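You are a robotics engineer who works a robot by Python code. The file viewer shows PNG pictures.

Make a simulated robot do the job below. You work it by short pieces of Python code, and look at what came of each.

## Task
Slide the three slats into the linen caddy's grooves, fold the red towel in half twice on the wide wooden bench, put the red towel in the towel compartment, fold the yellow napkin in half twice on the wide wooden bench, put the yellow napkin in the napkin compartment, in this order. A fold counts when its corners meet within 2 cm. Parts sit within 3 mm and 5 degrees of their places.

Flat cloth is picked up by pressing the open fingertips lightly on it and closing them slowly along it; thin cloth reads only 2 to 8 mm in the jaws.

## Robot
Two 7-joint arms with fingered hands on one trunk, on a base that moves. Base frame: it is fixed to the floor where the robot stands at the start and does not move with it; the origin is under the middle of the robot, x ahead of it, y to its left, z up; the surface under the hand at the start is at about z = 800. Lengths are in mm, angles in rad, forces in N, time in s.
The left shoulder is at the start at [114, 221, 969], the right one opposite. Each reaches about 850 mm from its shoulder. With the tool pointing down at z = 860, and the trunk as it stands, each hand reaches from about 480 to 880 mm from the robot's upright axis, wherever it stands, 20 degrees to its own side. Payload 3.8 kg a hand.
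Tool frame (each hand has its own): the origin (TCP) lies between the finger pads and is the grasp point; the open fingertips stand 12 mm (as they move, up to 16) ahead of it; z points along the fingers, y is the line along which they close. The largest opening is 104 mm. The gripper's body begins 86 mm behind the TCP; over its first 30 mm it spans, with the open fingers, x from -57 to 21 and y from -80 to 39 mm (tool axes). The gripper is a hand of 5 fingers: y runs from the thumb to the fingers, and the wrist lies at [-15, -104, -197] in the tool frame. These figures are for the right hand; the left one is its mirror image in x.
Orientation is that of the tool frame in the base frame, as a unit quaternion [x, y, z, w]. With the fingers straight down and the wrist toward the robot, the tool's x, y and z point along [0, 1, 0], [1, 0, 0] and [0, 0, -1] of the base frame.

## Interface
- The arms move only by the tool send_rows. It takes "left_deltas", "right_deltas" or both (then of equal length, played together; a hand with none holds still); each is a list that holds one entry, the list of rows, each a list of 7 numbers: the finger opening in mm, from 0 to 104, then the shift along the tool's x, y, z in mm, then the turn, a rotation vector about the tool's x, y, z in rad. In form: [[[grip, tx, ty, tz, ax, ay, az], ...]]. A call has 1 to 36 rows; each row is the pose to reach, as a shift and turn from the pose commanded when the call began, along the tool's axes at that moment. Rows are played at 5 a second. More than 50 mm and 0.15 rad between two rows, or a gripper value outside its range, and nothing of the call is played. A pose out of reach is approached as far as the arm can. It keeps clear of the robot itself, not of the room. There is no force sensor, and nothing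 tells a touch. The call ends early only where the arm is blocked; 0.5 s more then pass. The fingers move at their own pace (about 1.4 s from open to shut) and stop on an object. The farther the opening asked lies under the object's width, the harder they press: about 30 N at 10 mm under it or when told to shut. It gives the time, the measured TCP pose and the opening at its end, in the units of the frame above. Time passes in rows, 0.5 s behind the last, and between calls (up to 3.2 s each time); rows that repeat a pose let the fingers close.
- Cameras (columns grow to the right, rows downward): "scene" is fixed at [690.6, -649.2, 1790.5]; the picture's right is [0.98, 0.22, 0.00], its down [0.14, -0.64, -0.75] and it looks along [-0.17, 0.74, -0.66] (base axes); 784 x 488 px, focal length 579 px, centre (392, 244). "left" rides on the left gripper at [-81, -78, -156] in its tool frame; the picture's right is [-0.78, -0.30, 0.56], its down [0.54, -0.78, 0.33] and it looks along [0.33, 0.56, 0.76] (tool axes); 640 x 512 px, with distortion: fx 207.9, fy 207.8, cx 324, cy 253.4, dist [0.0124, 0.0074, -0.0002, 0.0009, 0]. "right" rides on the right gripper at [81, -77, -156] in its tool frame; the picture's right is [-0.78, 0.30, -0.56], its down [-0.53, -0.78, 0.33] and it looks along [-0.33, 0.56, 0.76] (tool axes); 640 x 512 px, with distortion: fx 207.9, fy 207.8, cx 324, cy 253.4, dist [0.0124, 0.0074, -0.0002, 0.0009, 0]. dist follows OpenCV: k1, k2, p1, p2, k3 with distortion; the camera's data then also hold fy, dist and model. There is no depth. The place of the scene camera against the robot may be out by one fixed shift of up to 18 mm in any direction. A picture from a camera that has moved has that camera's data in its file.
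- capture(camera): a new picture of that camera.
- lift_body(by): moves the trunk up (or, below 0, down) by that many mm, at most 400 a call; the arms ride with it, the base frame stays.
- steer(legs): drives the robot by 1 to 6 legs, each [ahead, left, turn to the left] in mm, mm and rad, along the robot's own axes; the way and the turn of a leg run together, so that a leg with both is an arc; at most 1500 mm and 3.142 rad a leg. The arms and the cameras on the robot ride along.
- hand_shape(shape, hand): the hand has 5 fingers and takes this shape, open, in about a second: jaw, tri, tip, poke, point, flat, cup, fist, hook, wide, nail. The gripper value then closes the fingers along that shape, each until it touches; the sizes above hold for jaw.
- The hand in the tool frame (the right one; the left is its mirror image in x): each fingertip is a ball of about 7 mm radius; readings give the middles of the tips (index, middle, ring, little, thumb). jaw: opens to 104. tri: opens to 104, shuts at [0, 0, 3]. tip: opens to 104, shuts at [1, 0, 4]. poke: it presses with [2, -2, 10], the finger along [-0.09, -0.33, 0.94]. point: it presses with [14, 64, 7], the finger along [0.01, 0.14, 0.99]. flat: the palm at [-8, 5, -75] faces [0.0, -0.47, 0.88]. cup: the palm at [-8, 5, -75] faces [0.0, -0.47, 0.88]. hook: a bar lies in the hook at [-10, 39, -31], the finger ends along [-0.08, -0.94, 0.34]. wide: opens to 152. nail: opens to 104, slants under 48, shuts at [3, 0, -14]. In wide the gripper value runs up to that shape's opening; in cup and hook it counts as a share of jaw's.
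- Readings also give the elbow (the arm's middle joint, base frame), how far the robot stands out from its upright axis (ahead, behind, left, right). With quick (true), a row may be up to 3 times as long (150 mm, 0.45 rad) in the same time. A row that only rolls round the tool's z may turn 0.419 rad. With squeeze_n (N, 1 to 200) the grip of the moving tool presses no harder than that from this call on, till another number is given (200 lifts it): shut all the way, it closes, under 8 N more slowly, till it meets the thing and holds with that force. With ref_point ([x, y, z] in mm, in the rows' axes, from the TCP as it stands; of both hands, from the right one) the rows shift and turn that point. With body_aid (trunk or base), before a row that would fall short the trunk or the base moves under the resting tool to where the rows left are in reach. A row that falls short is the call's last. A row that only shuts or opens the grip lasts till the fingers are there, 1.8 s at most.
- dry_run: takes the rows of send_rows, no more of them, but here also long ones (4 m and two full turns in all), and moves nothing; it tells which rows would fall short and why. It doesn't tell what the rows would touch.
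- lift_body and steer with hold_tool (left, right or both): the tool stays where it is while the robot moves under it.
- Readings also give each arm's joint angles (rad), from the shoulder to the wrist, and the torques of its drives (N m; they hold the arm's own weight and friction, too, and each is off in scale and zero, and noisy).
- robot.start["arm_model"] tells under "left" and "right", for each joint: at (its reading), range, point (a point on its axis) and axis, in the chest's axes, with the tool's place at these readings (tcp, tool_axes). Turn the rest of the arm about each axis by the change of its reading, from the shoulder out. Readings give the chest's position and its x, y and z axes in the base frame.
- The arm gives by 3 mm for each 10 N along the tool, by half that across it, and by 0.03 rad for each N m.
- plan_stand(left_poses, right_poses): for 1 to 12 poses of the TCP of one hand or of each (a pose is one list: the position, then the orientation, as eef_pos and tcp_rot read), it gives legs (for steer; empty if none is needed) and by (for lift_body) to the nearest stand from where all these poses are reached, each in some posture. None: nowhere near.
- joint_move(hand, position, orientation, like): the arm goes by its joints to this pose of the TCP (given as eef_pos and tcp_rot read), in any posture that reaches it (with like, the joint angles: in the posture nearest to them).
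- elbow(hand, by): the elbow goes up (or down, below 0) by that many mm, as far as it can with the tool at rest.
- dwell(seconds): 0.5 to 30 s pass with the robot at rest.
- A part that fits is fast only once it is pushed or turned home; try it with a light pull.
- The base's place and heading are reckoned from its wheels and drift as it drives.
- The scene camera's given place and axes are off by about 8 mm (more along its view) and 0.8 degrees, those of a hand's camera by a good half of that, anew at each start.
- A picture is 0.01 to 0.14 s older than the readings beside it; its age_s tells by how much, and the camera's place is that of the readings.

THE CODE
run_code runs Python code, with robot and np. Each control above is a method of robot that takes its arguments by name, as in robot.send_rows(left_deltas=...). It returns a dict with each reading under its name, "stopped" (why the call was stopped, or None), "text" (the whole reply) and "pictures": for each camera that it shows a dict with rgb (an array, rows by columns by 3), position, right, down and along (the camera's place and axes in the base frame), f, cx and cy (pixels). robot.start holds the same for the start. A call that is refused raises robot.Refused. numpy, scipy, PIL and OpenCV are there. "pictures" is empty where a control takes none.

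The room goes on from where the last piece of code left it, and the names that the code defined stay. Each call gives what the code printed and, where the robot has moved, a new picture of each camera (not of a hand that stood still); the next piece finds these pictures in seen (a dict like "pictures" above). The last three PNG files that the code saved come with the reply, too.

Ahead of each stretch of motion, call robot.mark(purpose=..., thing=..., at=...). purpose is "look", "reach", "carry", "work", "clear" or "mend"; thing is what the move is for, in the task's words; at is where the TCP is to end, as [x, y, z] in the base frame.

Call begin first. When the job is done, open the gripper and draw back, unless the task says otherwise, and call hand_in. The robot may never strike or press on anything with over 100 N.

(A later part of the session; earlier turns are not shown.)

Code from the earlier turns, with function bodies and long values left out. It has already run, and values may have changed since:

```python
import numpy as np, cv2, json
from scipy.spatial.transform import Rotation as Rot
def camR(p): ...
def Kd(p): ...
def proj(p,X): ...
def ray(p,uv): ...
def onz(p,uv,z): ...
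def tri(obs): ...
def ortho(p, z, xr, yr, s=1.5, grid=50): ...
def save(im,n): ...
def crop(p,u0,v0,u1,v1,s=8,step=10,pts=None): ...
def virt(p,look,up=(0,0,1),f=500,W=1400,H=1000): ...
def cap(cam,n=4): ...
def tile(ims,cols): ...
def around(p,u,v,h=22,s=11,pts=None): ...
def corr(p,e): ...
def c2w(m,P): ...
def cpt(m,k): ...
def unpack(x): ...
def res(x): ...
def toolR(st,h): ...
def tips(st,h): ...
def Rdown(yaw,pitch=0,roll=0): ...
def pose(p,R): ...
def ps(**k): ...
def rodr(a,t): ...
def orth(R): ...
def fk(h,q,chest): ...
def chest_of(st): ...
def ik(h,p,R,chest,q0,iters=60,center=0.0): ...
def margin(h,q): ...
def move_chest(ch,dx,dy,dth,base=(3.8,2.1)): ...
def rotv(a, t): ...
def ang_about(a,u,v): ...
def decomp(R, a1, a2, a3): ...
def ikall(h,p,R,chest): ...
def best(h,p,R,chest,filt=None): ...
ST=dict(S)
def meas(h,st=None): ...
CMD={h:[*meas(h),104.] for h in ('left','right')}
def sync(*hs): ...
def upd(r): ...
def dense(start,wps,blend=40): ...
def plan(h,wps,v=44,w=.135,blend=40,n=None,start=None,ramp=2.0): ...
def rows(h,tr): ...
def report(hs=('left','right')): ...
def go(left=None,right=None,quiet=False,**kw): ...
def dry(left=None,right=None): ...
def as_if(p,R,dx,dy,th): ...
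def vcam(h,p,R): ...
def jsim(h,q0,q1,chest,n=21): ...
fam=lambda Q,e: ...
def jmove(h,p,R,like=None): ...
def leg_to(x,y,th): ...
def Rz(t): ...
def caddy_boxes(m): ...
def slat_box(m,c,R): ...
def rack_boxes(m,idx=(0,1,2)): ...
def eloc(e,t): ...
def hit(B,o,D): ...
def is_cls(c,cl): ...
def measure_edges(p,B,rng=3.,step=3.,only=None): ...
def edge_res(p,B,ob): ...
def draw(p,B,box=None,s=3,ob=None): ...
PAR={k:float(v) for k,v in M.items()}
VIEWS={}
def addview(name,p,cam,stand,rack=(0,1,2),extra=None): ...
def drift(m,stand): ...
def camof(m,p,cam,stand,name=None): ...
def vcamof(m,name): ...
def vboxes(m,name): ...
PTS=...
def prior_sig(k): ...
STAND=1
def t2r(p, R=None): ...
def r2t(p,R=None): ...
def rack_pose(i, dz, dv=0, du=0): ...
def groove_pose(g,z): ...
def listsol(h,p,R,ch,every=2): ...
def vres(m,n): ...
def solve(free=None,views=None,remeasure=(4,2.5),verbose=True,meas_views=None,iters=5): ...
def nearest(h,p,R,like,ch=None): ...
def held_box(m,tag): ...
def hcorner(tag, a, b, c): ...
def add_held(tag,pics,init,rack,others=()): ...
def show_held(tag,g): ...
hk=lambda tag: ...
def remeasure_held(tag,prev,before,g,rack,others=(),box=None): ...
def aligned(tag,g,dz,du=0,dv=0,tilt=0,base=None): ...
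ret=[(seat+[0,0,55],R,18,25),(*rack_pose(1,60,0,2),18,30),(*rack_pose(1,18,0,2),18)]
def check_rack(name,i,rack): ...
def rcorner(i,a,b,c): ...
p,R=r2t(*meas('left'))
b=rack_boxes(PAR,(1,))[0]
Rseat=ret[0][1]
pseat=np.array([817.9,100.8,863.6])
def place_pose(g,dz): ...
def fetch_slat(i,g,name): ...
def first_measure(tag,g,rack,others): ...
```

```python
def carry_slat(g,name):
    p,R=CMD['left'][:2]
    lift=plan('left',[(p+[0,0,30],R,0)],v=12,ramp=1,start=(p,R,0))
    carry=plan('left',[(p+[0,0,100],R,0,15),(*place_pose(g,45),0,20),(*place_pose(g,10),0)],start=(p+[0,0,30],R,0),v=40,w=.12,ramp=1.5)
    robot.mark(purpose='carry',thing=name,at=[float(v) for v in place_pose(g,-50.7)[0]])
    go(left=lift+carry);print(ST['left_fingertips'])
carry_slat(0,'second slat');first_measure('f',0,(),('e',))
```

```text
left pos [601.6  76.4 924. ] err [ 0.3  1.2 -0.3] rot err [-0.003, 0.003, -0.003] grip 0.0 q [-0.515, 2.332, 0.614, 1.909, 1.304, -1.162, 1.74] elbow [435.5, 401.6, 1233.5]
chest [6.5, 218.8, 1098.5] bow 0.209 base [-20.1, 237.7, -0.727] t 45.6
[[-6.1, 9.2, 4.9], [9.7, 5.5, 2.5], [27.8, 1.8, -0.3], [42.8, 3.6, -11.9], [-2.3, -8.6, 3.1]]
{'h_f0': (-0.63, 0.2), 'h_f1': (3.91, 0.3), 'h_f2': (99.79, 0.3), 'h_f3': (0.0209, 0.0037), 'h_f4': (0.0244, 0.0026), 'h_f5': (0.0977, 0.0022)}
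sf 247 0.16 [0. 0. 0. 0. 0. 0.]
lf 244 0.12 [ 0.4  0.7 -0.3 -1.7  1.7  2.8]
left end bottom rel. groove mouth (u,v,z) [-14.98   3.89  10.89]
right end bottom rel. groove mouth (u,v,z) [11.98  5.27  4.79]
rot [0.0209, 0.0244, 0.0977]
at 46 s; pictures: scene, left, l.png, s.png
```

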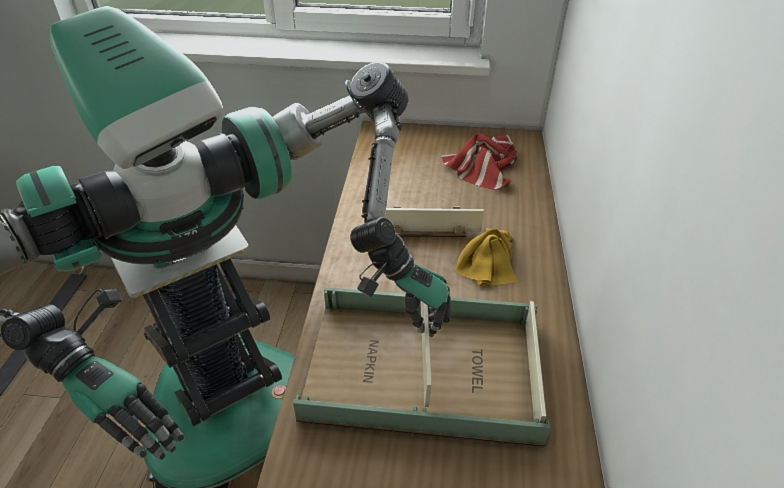

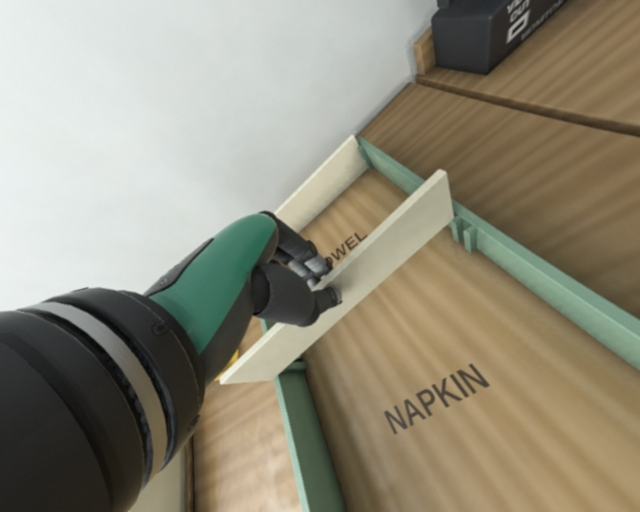

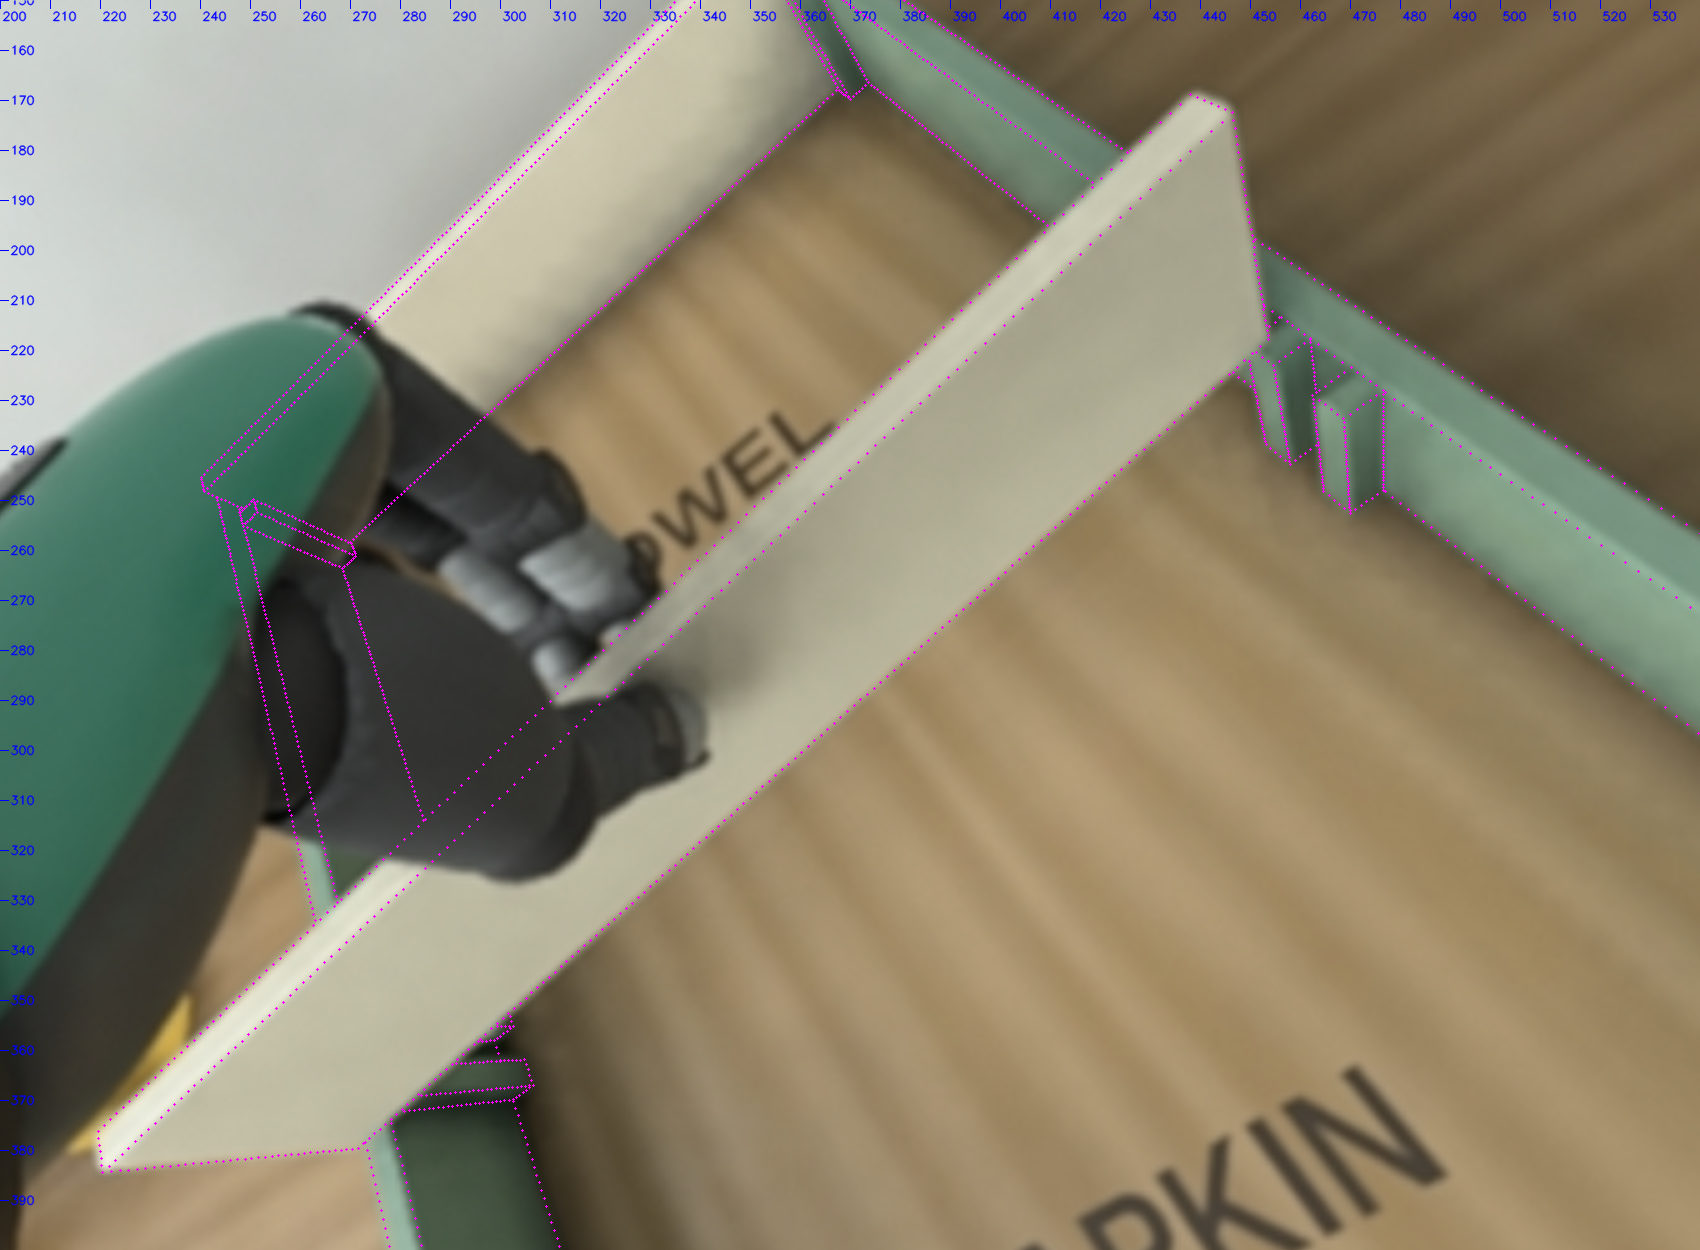

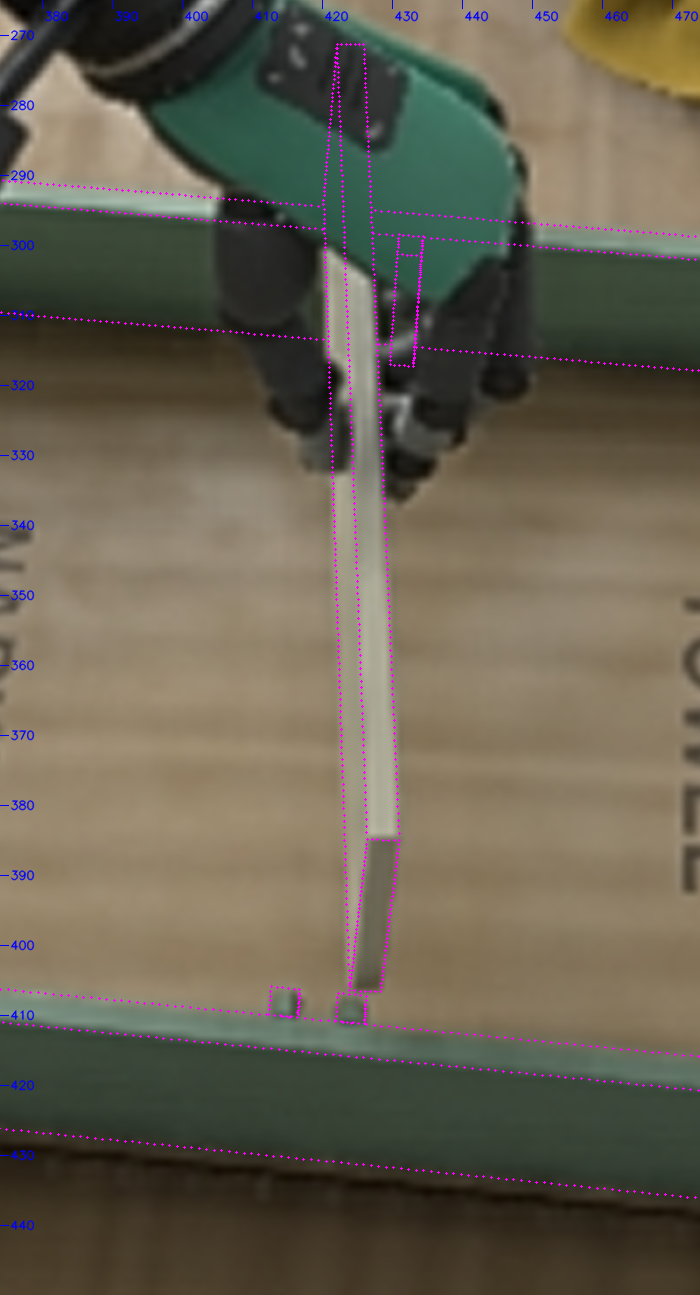

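```python
before=meas('left')
go(left=plan('left',[(*aligned('f',0,6,0,2,.025),0)],v=4,w=.035,ramp=1));print(ST['left_fingertips'])
remeasure_held('g','f',before,0,(),('e',))
```

```text
left pos [602.6  73.  923.5] err [1.4 0.5 1.1] rot err [-0.002, 0.0, 0.001] grip 0.0 q [-0.504, 2.311, 0.6, 1.936, 1.255, -1.112, 1.684] elbow [430.6, 403.6, 1232.4]
chest [6.5, 218.6, 1098.5] bow 0.209 base [-20.1, 237.7, -0.727] t 46.8
[[-6.1, 9.2, 4.9], [10.5, 5.2, 4.0], [27.8, 1.8, -0.3], [42.8, 3.6, -11.9], [-2.3, -8.6, 3.1]]
predicted
left end bottom rel. groove mouth (u,v,z) [ 0.58  1.19 10.92]
right end bottom rel. groove mouth (u,v,z) [1.56 1.28 3.87]
rot [0.0254, -0.0028, 0.0035]
{'h_g0': (-1.57, 0.3), 'h_g1': (1.21, 0.4), 'h_g2': (98.47, 0.4), 'h_g3': (0.0225, 0.0043), 'h_g4': (0.0025, 0.003), 'h_g5': (0.0022, 0.0026)}
sg 239 0.17 [0. 0. 0. 0. 0. 0.]
lg 237 0.11 [ 0.1  0.3 -0.4 -1.2  0.4  1.6]
left end bottom rel. groove mouth (u,v,z) [-1.96  1.94  9.64]
right end bottom rel. groove mouth (u,v,z) [-1.35  2.01  3.4 ]
rot [0.0225, 0.0025, 0.0022]
at 47 s; pictures: scene, left, l.png, s.png
```

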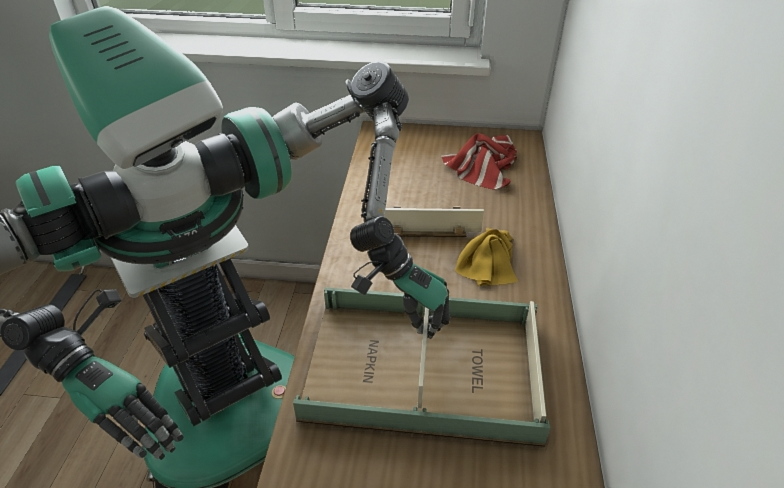

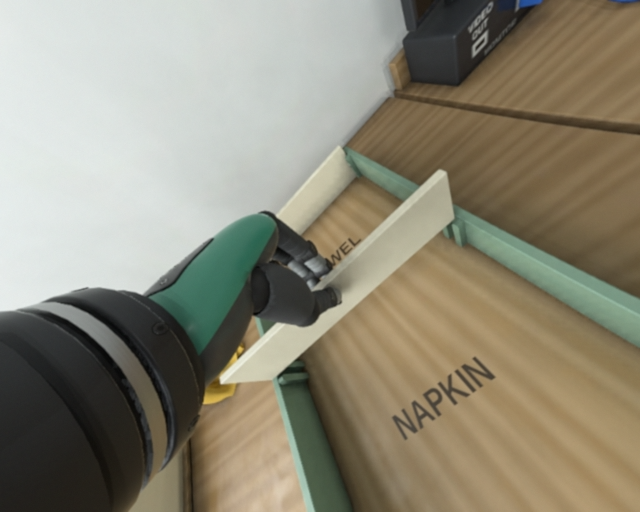

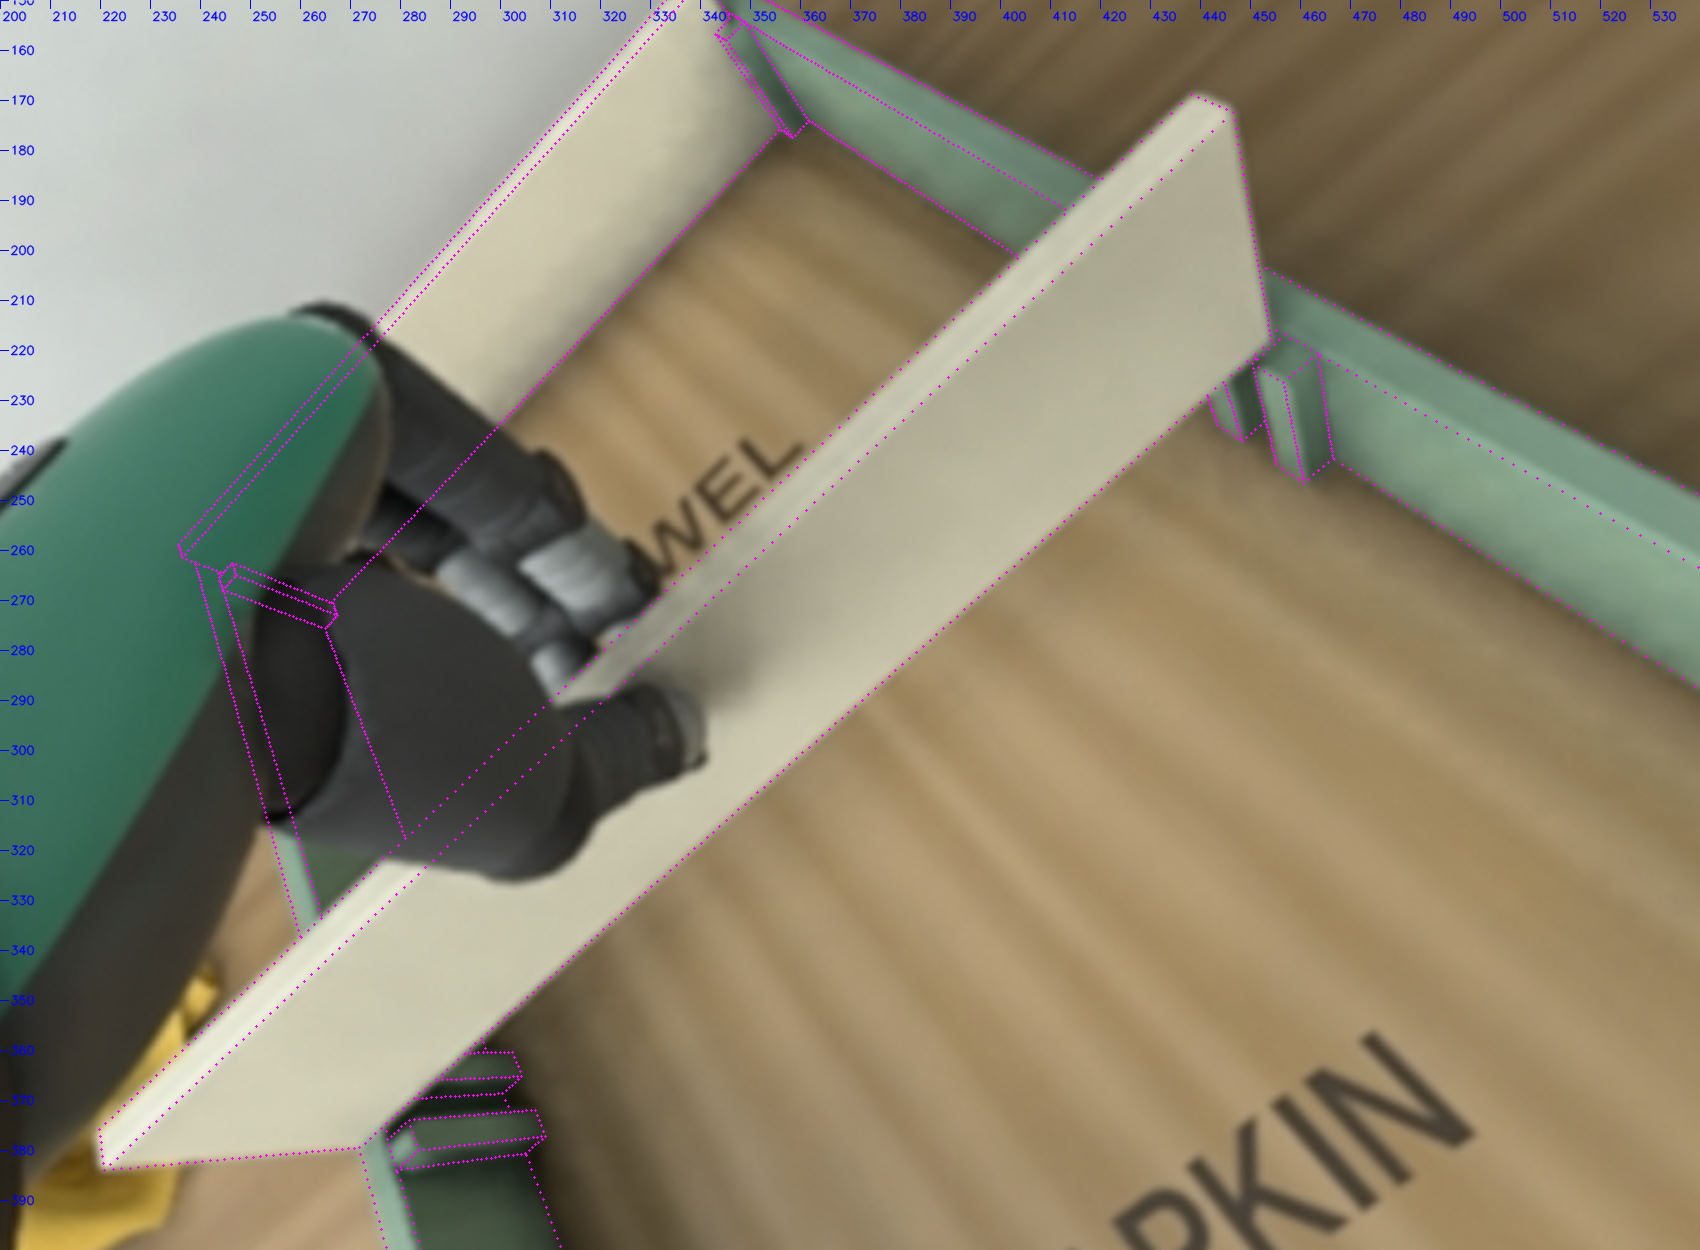

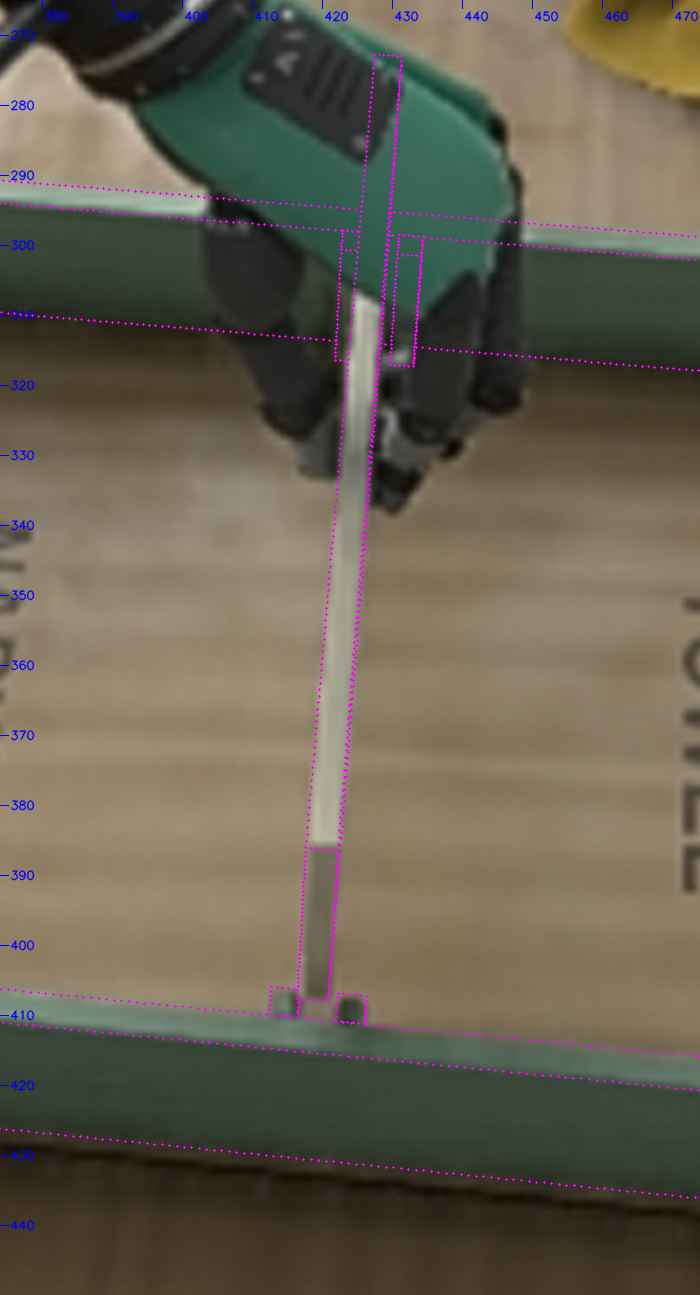

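```python
def enter(tag,g):
    W=[(*aligned(tag,g,4,0,2,.025),0,1.5),(*aligned(tag,g,0,0,1.6,.025),0,1),(*aligned(tag,g,-1.5,0,-.6,.02),0,1),(*aligned(tag,g,-7,0,-.4,0),0,2),(*aligned(tag,g,-14,0,0,0),0)]
    go(left=plan('left',W,v=3.2,w=.012,ramp=1));print(ST['left_fingertips'])
before=meas('left');enter('g',0)
remeasure_held('h','g',before,0,(),('e',))
```

```text
left pos [602.6  71.3 902. ] err [-0.2 -0.7  0. ] rot err [0.002, -0.003, 0.005] grip 0.0 q [-0.545, 2.309, 0.581, 1.95, 1.182, -1.077, 1.756] elbow [437.9, 402.8, 1225.7]
chest [6.5, 218.6, 1098.5] bow 0.209 base [-20.1, 237.7, -0.727] t 49.2
[[-6.1, 9.2, 4.9], [10.5, 5.2, 4.0], [27.8, 1.8, -0.3], [42.8, 3.6, -11.9], [-1.6, -8.8, 2.8]]
predicted
left end bottom rel. groove mouth (u,v,z) [ -2.15  -0.88 -14.73]
right end bottom rel. groove mouth (u,v,z) [ -0.83  -0.87 -15.45]
rot [0.0026, -0.004, 0.0048]
{'h_h0': (0.0363, 0.2), 'h_h1': (-0.76, 0.4), 'h_h2': (76.44, 0.3), 'h_h3': (0.0064, 0.0041), 'h_h4': (-0.0052, 0.0024), 'h_h5': (-0.0006, 0.0025)}
sh 246 0.16 [0. 0. 0. 0. 0. 0.]
lh 236 0.1 [-0.3 -0.3 -0.4 -0.1 -0.7  0.8]
left end bottom rel. groove mouth (u,v,z) [  0.3   -0.54 -14.63]
right end bottom rel. groove mouth (u,v,z) [  0.13  -0.54 -16.41]
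rot [0.0064, -0.0052, -0.0006]
at 49 s; pictures: scene, left, l.png, s.png
```

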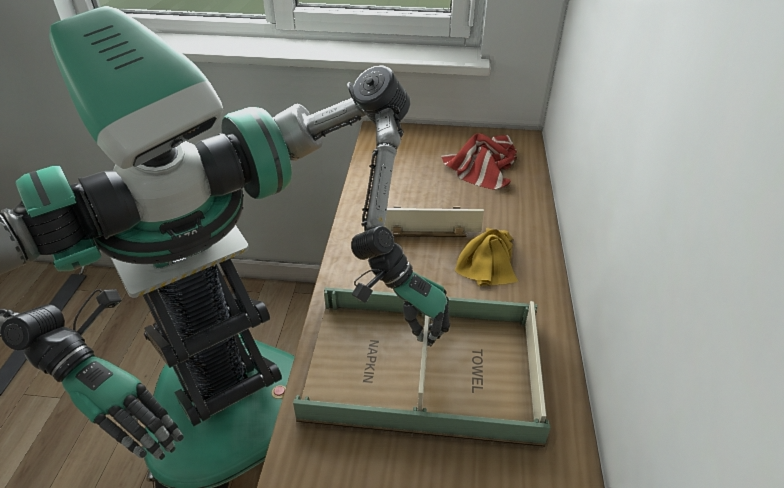

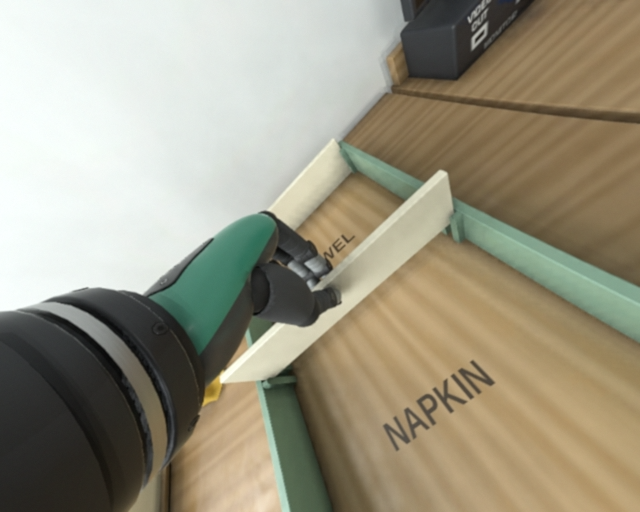

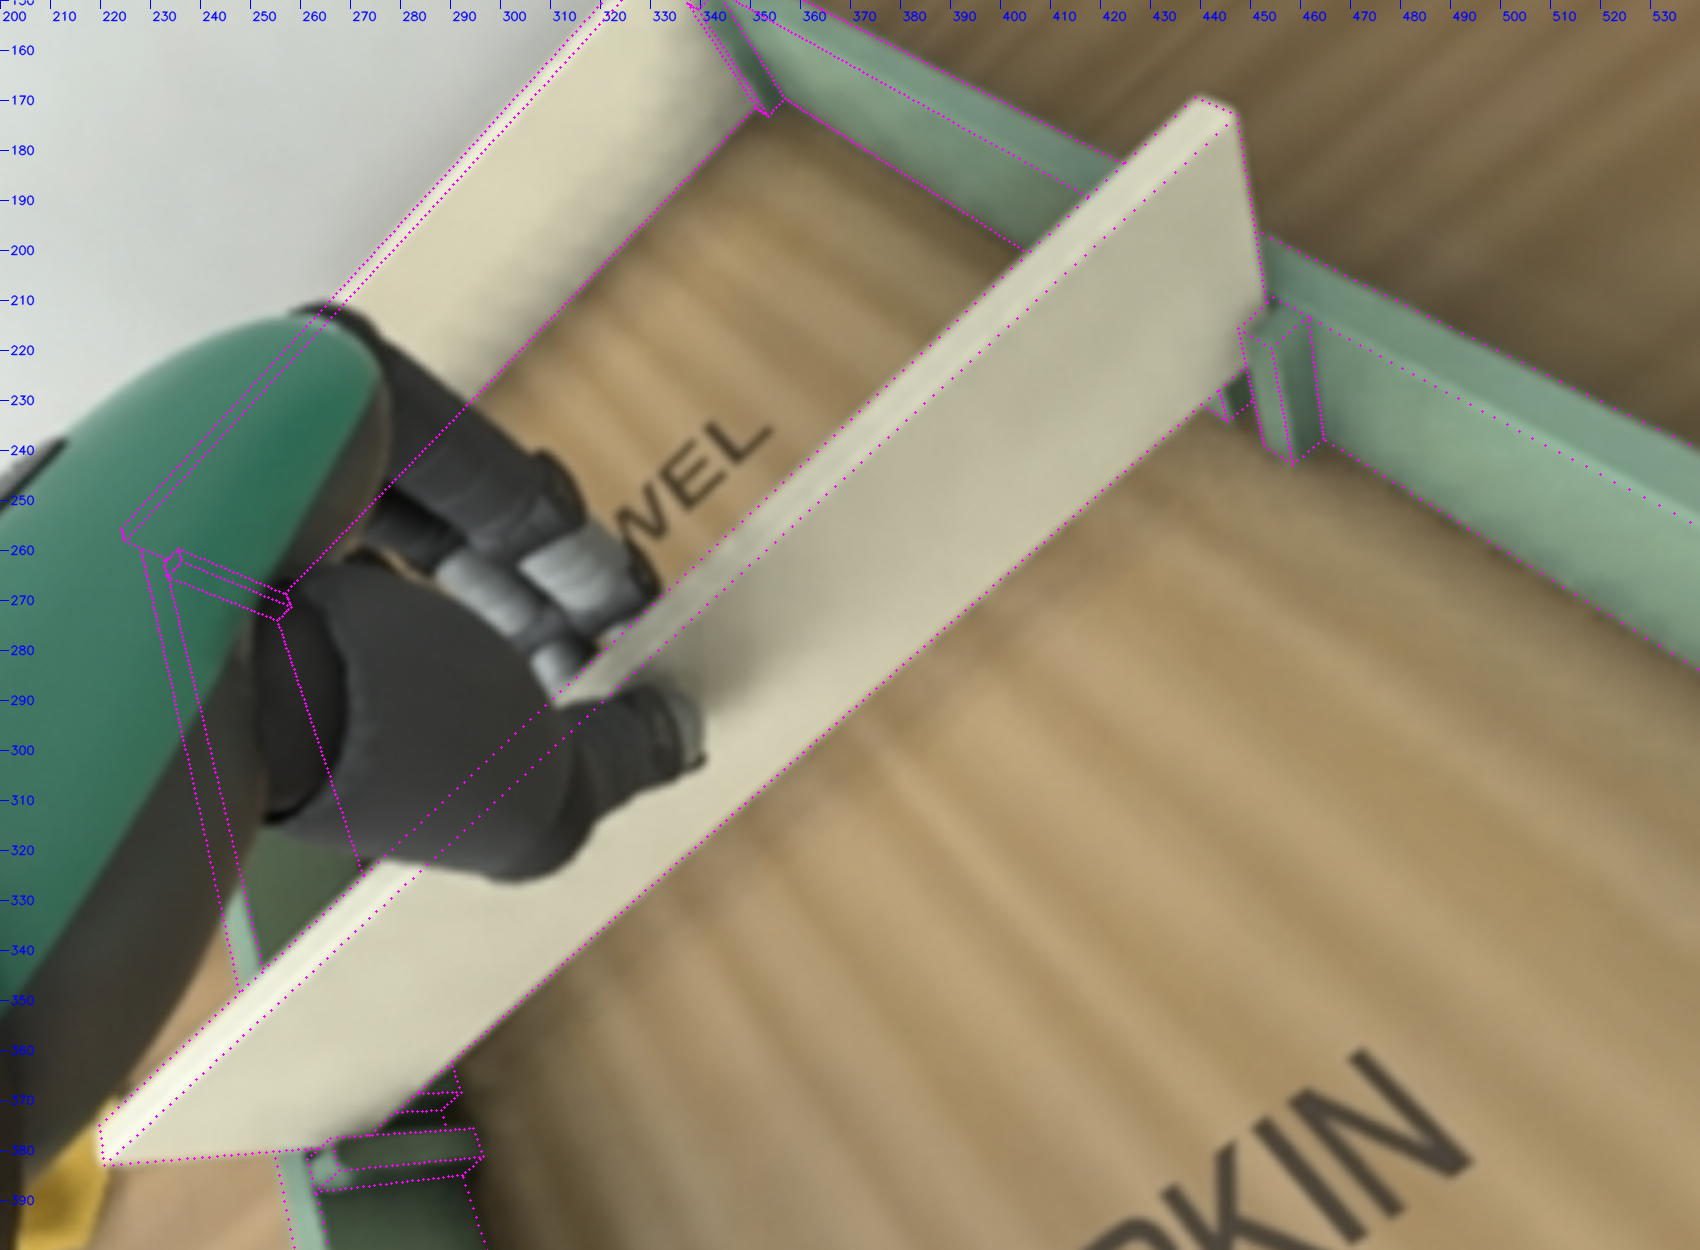

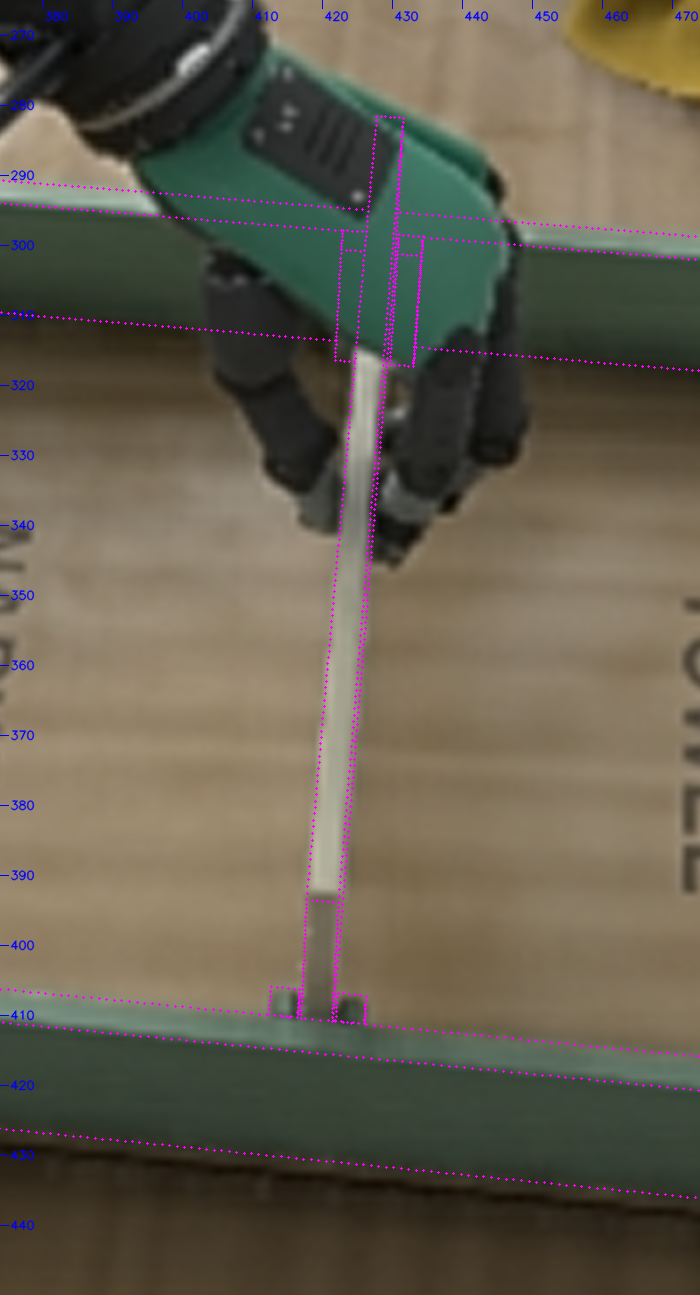

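```python
before=meas('left')
robot.mark(purpose='work',thing='second slat',at=[float(v) for v in aligned('h',0,-51)[0]])
go(left=plan('left',[(*aligned('h',0,-54.5),0)],v=7,w=.012,ramp=1.5))
remeasure_held('i','h',before,0,(),('e',))
addview('s7',VIEWS['si']['p'],'scene',0,(0,));VIEWS['s7']['only']=[14]
solve(free=['rx','ry','ryaw'],views=['s7'],remeasure=(4,2.5))
save(draw(vcamof(PAR,'s7'),vboxes(PAR,'s7'),(360,180,500,260),8),'k.png')
```

```text
left pos [602.6  71.8 865.1] err [-0.1 -1.1  2. ] rot err [0.005, -0.003, -0.004] grip 0.0 q [-0.627, 2.325, 0.564, 1.939, 1.101, -1.028, 1.829] elbow [443.7, 392.9, 1214.1]
chest [3.2, 218.3, 1097.3] bow 0.208 base [-20.1, 237.7, -0.727] t 51.1
predicted
left end bottom rel. groove mouth (u,v,z) [  1.33  -0.25 -52.  ]
right end bottom rel. groove mouth (u,v,z) [ -1.26  -0.24 -52.89]
rot [0.0032, -0.0005, -0.0093]
{'h_i0': (-0.85, 0.4), 'h_i1': (-1.31, 2.0), 'h_i2': (41.64, 0.8), 'h_i3': (0.0096, 0.0072), 'h_i4': (-0.0048, 0.0039), 'h_i5': (0.0022, 0.004)}
si 251 0.15 [0. 0. 0. 0. 0. 0.]
li 212 0.1 [-0.3  0.1 -0.8 -1.  -0.2  2. ]
left end bottom rel. groove mouth (u,v,z) [ -0.99  -0.98 -48.99]
right end bottom rel. groove mouth (u,v,z) [ -0.38  -0.97 -51.66]
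rot [0.0096, -0.0048, 0.0022]
{'rx': (527.75, 1.5), 'ry': (538.39, 0.8), 'ryaw': (0.21, 0.0103)}
s7 24 0.08 [0. 0. 0. 0. 0. 0.]
at 51 s; pictures: scene, left, l.png, s.png, k.png
```

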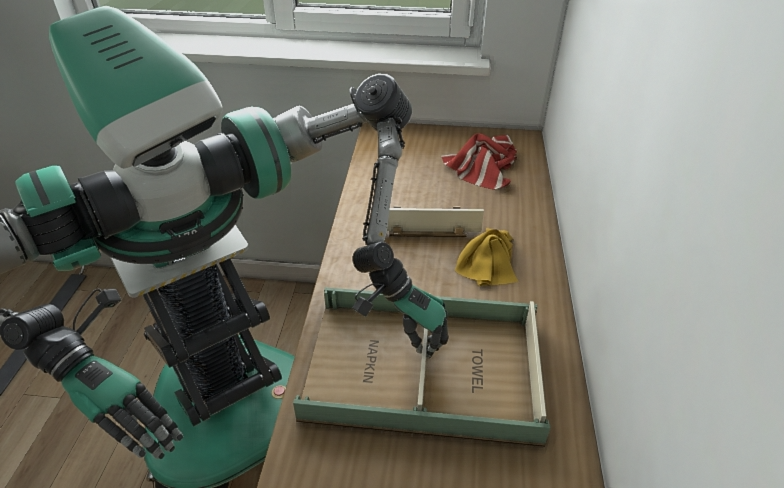

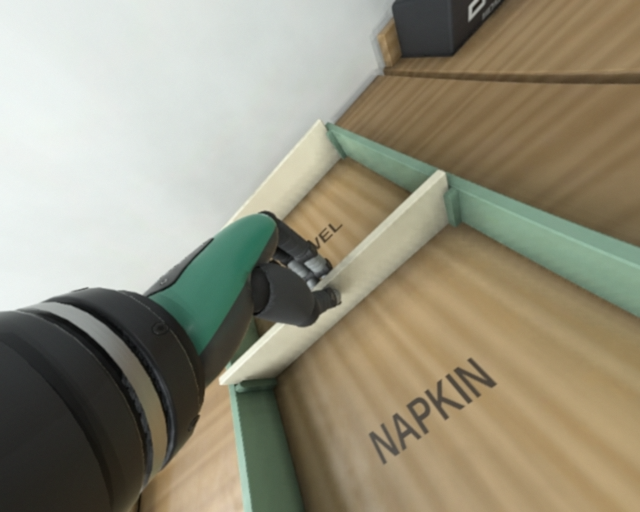

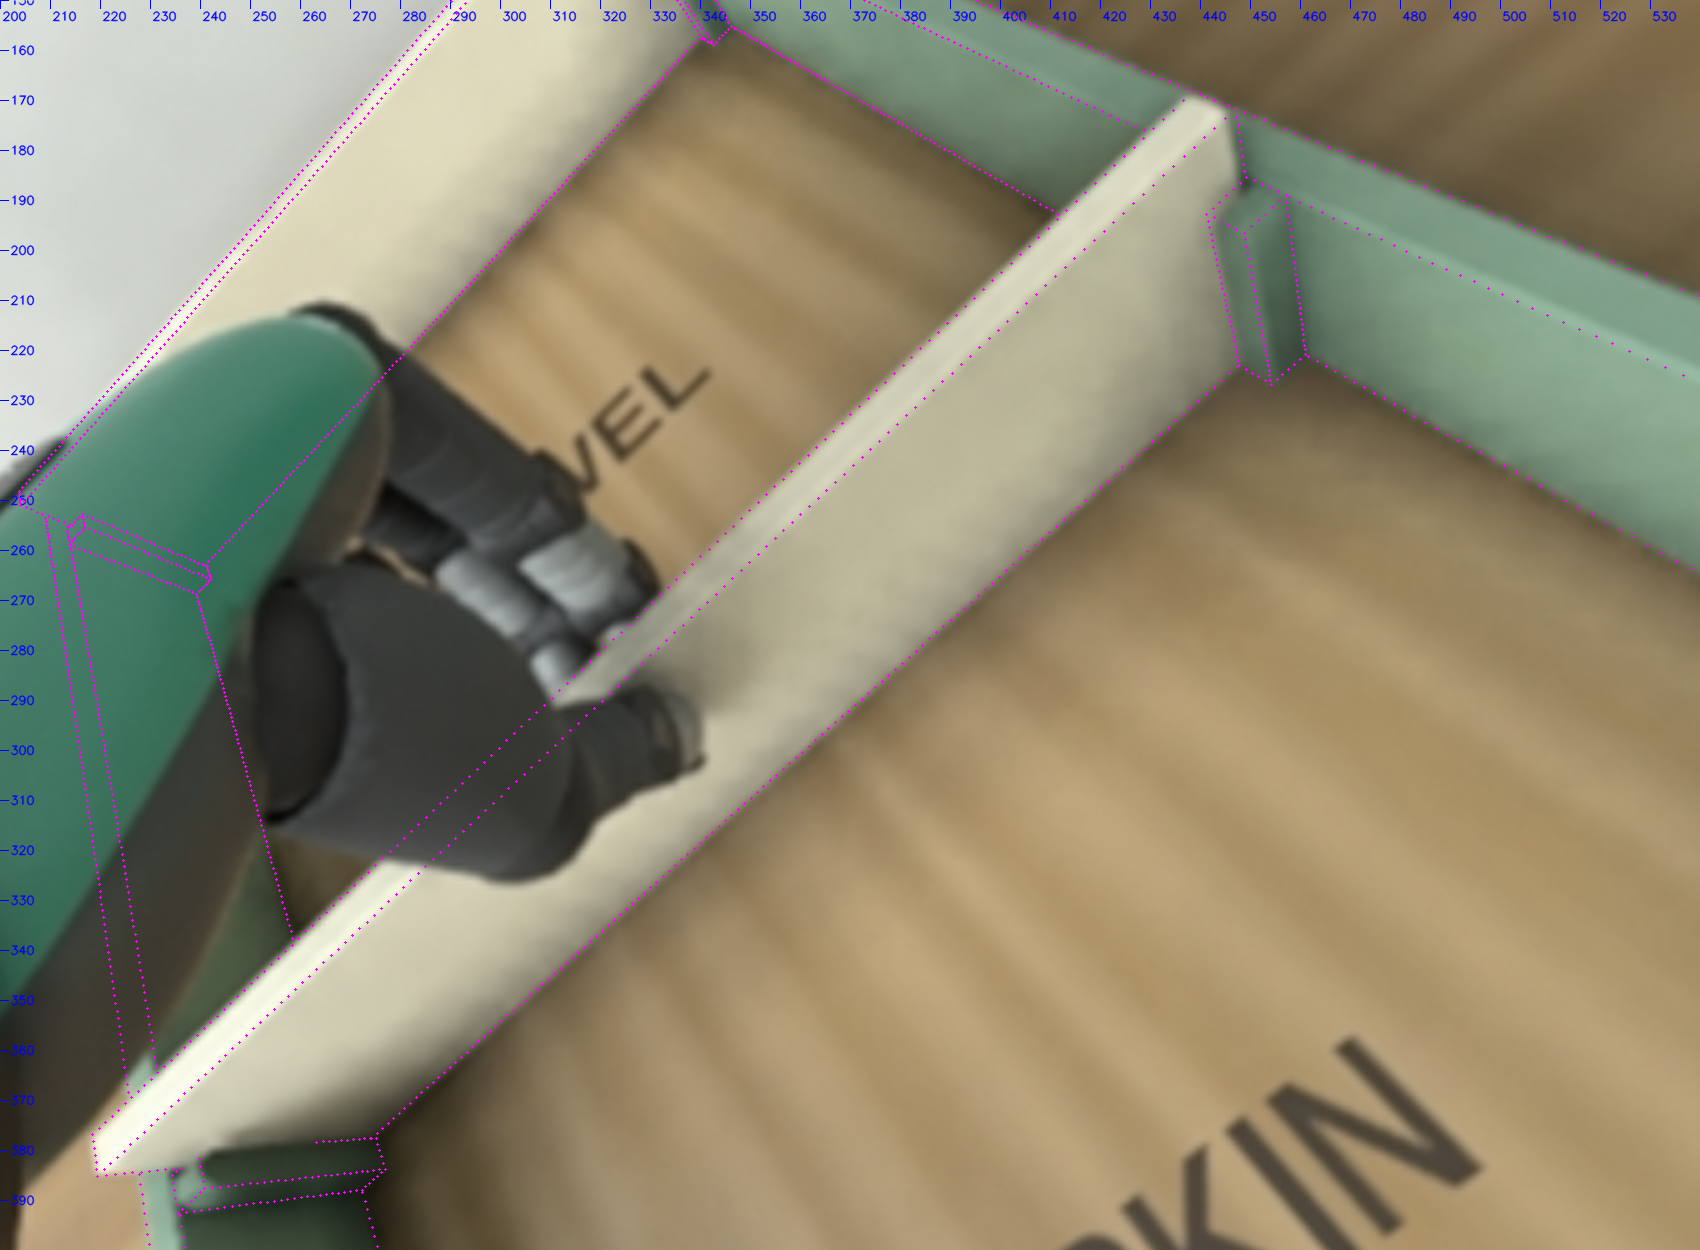

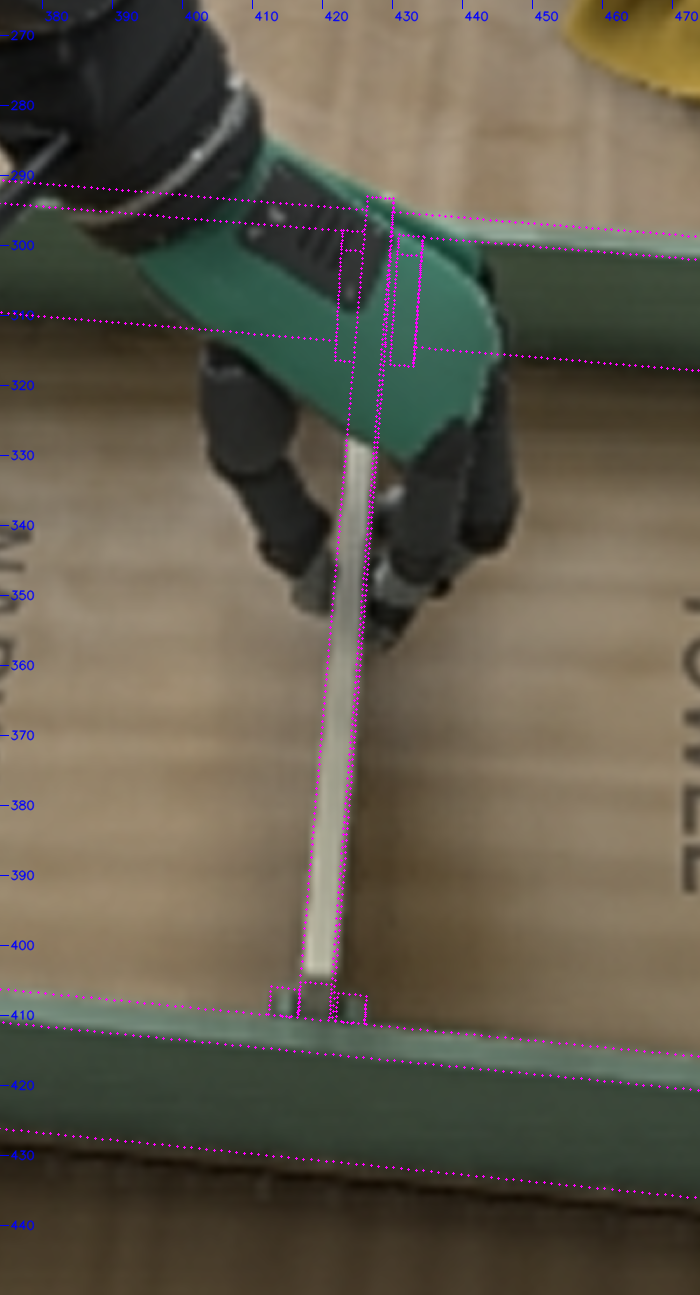

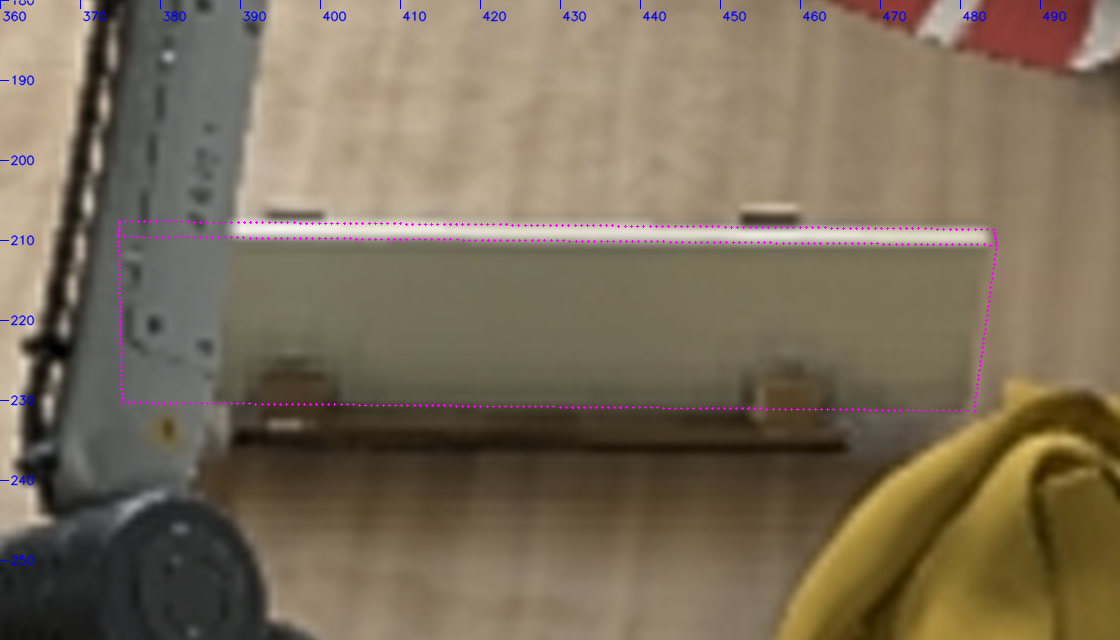

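```python
p,R=CMD['left'][:2]
Rseat=R;pseat=p+[0,0,3]+(t2r(c2w(PAR,[PAR['g'],0,0]))-t2r(c2w(PAR,[0,0,0])))
def rp(i,dz): p,R=rack_pose(i,dz,0,1);return p,Rz(-.25)@R
st=(p+[0,0,2],R,22)
tr=plan('left',[(p+[0,0,60],R,22,25),(*rp(0,55),22,30),(*rp(0,18),22)],start=st)
full=tr+plan('left',[(*rp(0,-11),22,0),(*rp(0,60),22),(*place_pose(-1,30),22),(*place_pose(-1,-53),22)],start=tr[-1])
r=dry(left=full)
if 'every row' in r['text']:
    robot.mark(purpose='reach',thing='third slat',at=[float(v) for v in rp(0,-11)[0]])
    go(left=[(p,R,22)],quiet=True);go(left=plan('left',[(p+[0,0,60],R,22,25),(*rp(0,55),22,30),(*rp(0,18),22)]))
    addview('l8',cap('left',3),'left',STAND,(0,));addview('s8',cap('scene',3),'scene',0,(0,))
    solve(free=['rx','ry','ryaw'],views=['l8','s8'],remeasure=(5,3,2.5))
    p,R=r2t(*meas('left'));b=rack_boxes(PAR,(0,))[0];print('TCP in slat frame',b[1].T@(p-b[0]))
    save(draw(vcamof(PAR,'l8'),vboxes(PAR,'l8'),(200,150,600,450),4),'l.png')
```

```text
left hand would fall short: row 24, 25, 26, 27, 28, 29, 30 (row 24: joint 4 at its end (1 is at the shoulder); short by 30.0 mm and 0.105 rad; another posture of the arm reaches the last pose; with body_aid the robot looks for a place from which the rows are in reach)
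left fingertips at the last pose, as now bent (base frame): [[395.0, 40.0, 859.0], [394.0, 57.0, 860.0], [392.0, 75.0, 863.0], [394.0, 90.0, 874.0], [377.0, 47.0, 860.0]]
at 51 s; pictures: scene
```

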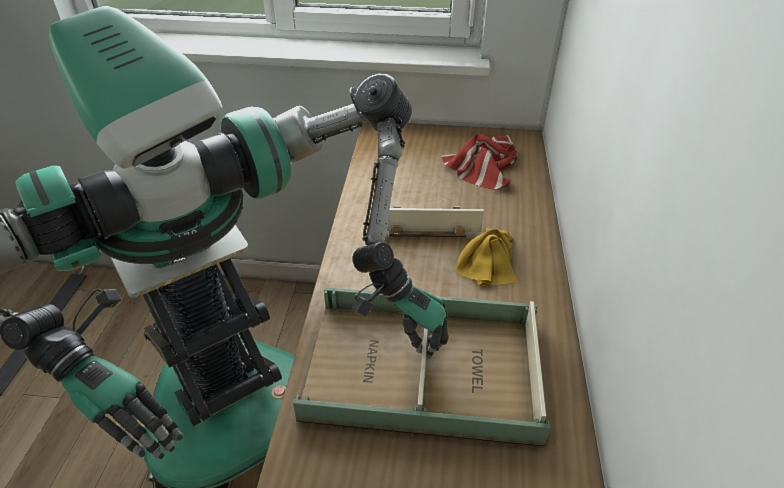

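```python
p,R=CMD['left'][:2]
def carry3(start):
    Rm=Rdown(.45)
    return plan('left',[(start[0]+[0,0,35],start[1],0,15),((590,260,950),Rm,0,110),(place_pose(-1,32)[0]+[50,0,0],Rseat,0,40),(*place_pose(-1,10),0)],start=start,v=40,w=.12,ramp=1.5)
c3=carry3((*rp(0,19),0))
full=tr+plan('left',[(*rp(0,-11),22,0),(*rp(0,19),22)],start=tr[-1])+c3+plan('left',[(*place_pose(-1,-53),22)],start=c3[-1])
r=dry(left=full)
if 'every row' in r['text']:
    robot.mark(purpose='reach',thing='third slat',at=[float(v) for v in rp(0,-11)[0]])
    go(left=[(p,R,22)],quiet=True);go(left=plan('left',[(p+[0,0,60],R,22,25),(*rp(0,55),22,30),(*rp(0,18),22)]))
    addview('l8',cap('left',3),'left',STAND,(0,));addview('s8',cap('scene',3),'scene',0,(0,))
    solve(free=['rx','ry','ryaw'],views=['l8','s8'],remeasure=(5,3,2.5))
    p,R=r2t(*meas('left'));b=rack_boxes(PAR,(0,))[0];print('TCP in slat frame',b[1].T@(p-b[0]))
    save(draw(vcamof(PAR,'l8'),vboxes(PAR,'l8'),(200,150,600,450),4),'l.png')
```

```text
every row is in reach
left fingertips at the last pose, as now bent (base frame): [[395.0, 40.0, 859.0], [394.0, 57.0, 860.0], [392.0, 75.0, 863.0], [394.0, 90.0, 874.0], [377.0, 47.0, 860.0]]
left pos [539.6 507.3 896.3] err [2.6 2.3 1.5] rot err [0.002, -0.0, 0.004] grip 23.2 q [0.794, 2.234, -0.937, 2.178, 1.461, -1.566, 2.428] elbow [285.6, 589.0, 1234.4]
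chest [4.9, 218.9, 1098.3] bow 0.209 base [-20.1, 237.7, -0.727] t 56.4
{'rx': (525.93, 0.2), 'ry': (537.21, 0.1), 'ryaw': (0.21, 0.0011)}
l8 92 0.14 [0. 0. 0. 0. 0. 0.]
s8 207 0.15 [0. 0. 0. 0. 0. 0.]
TCP in slat frame [ 6.02  2.52 53.7 ]
at 56 s; pictures: scene, left, l.png
```

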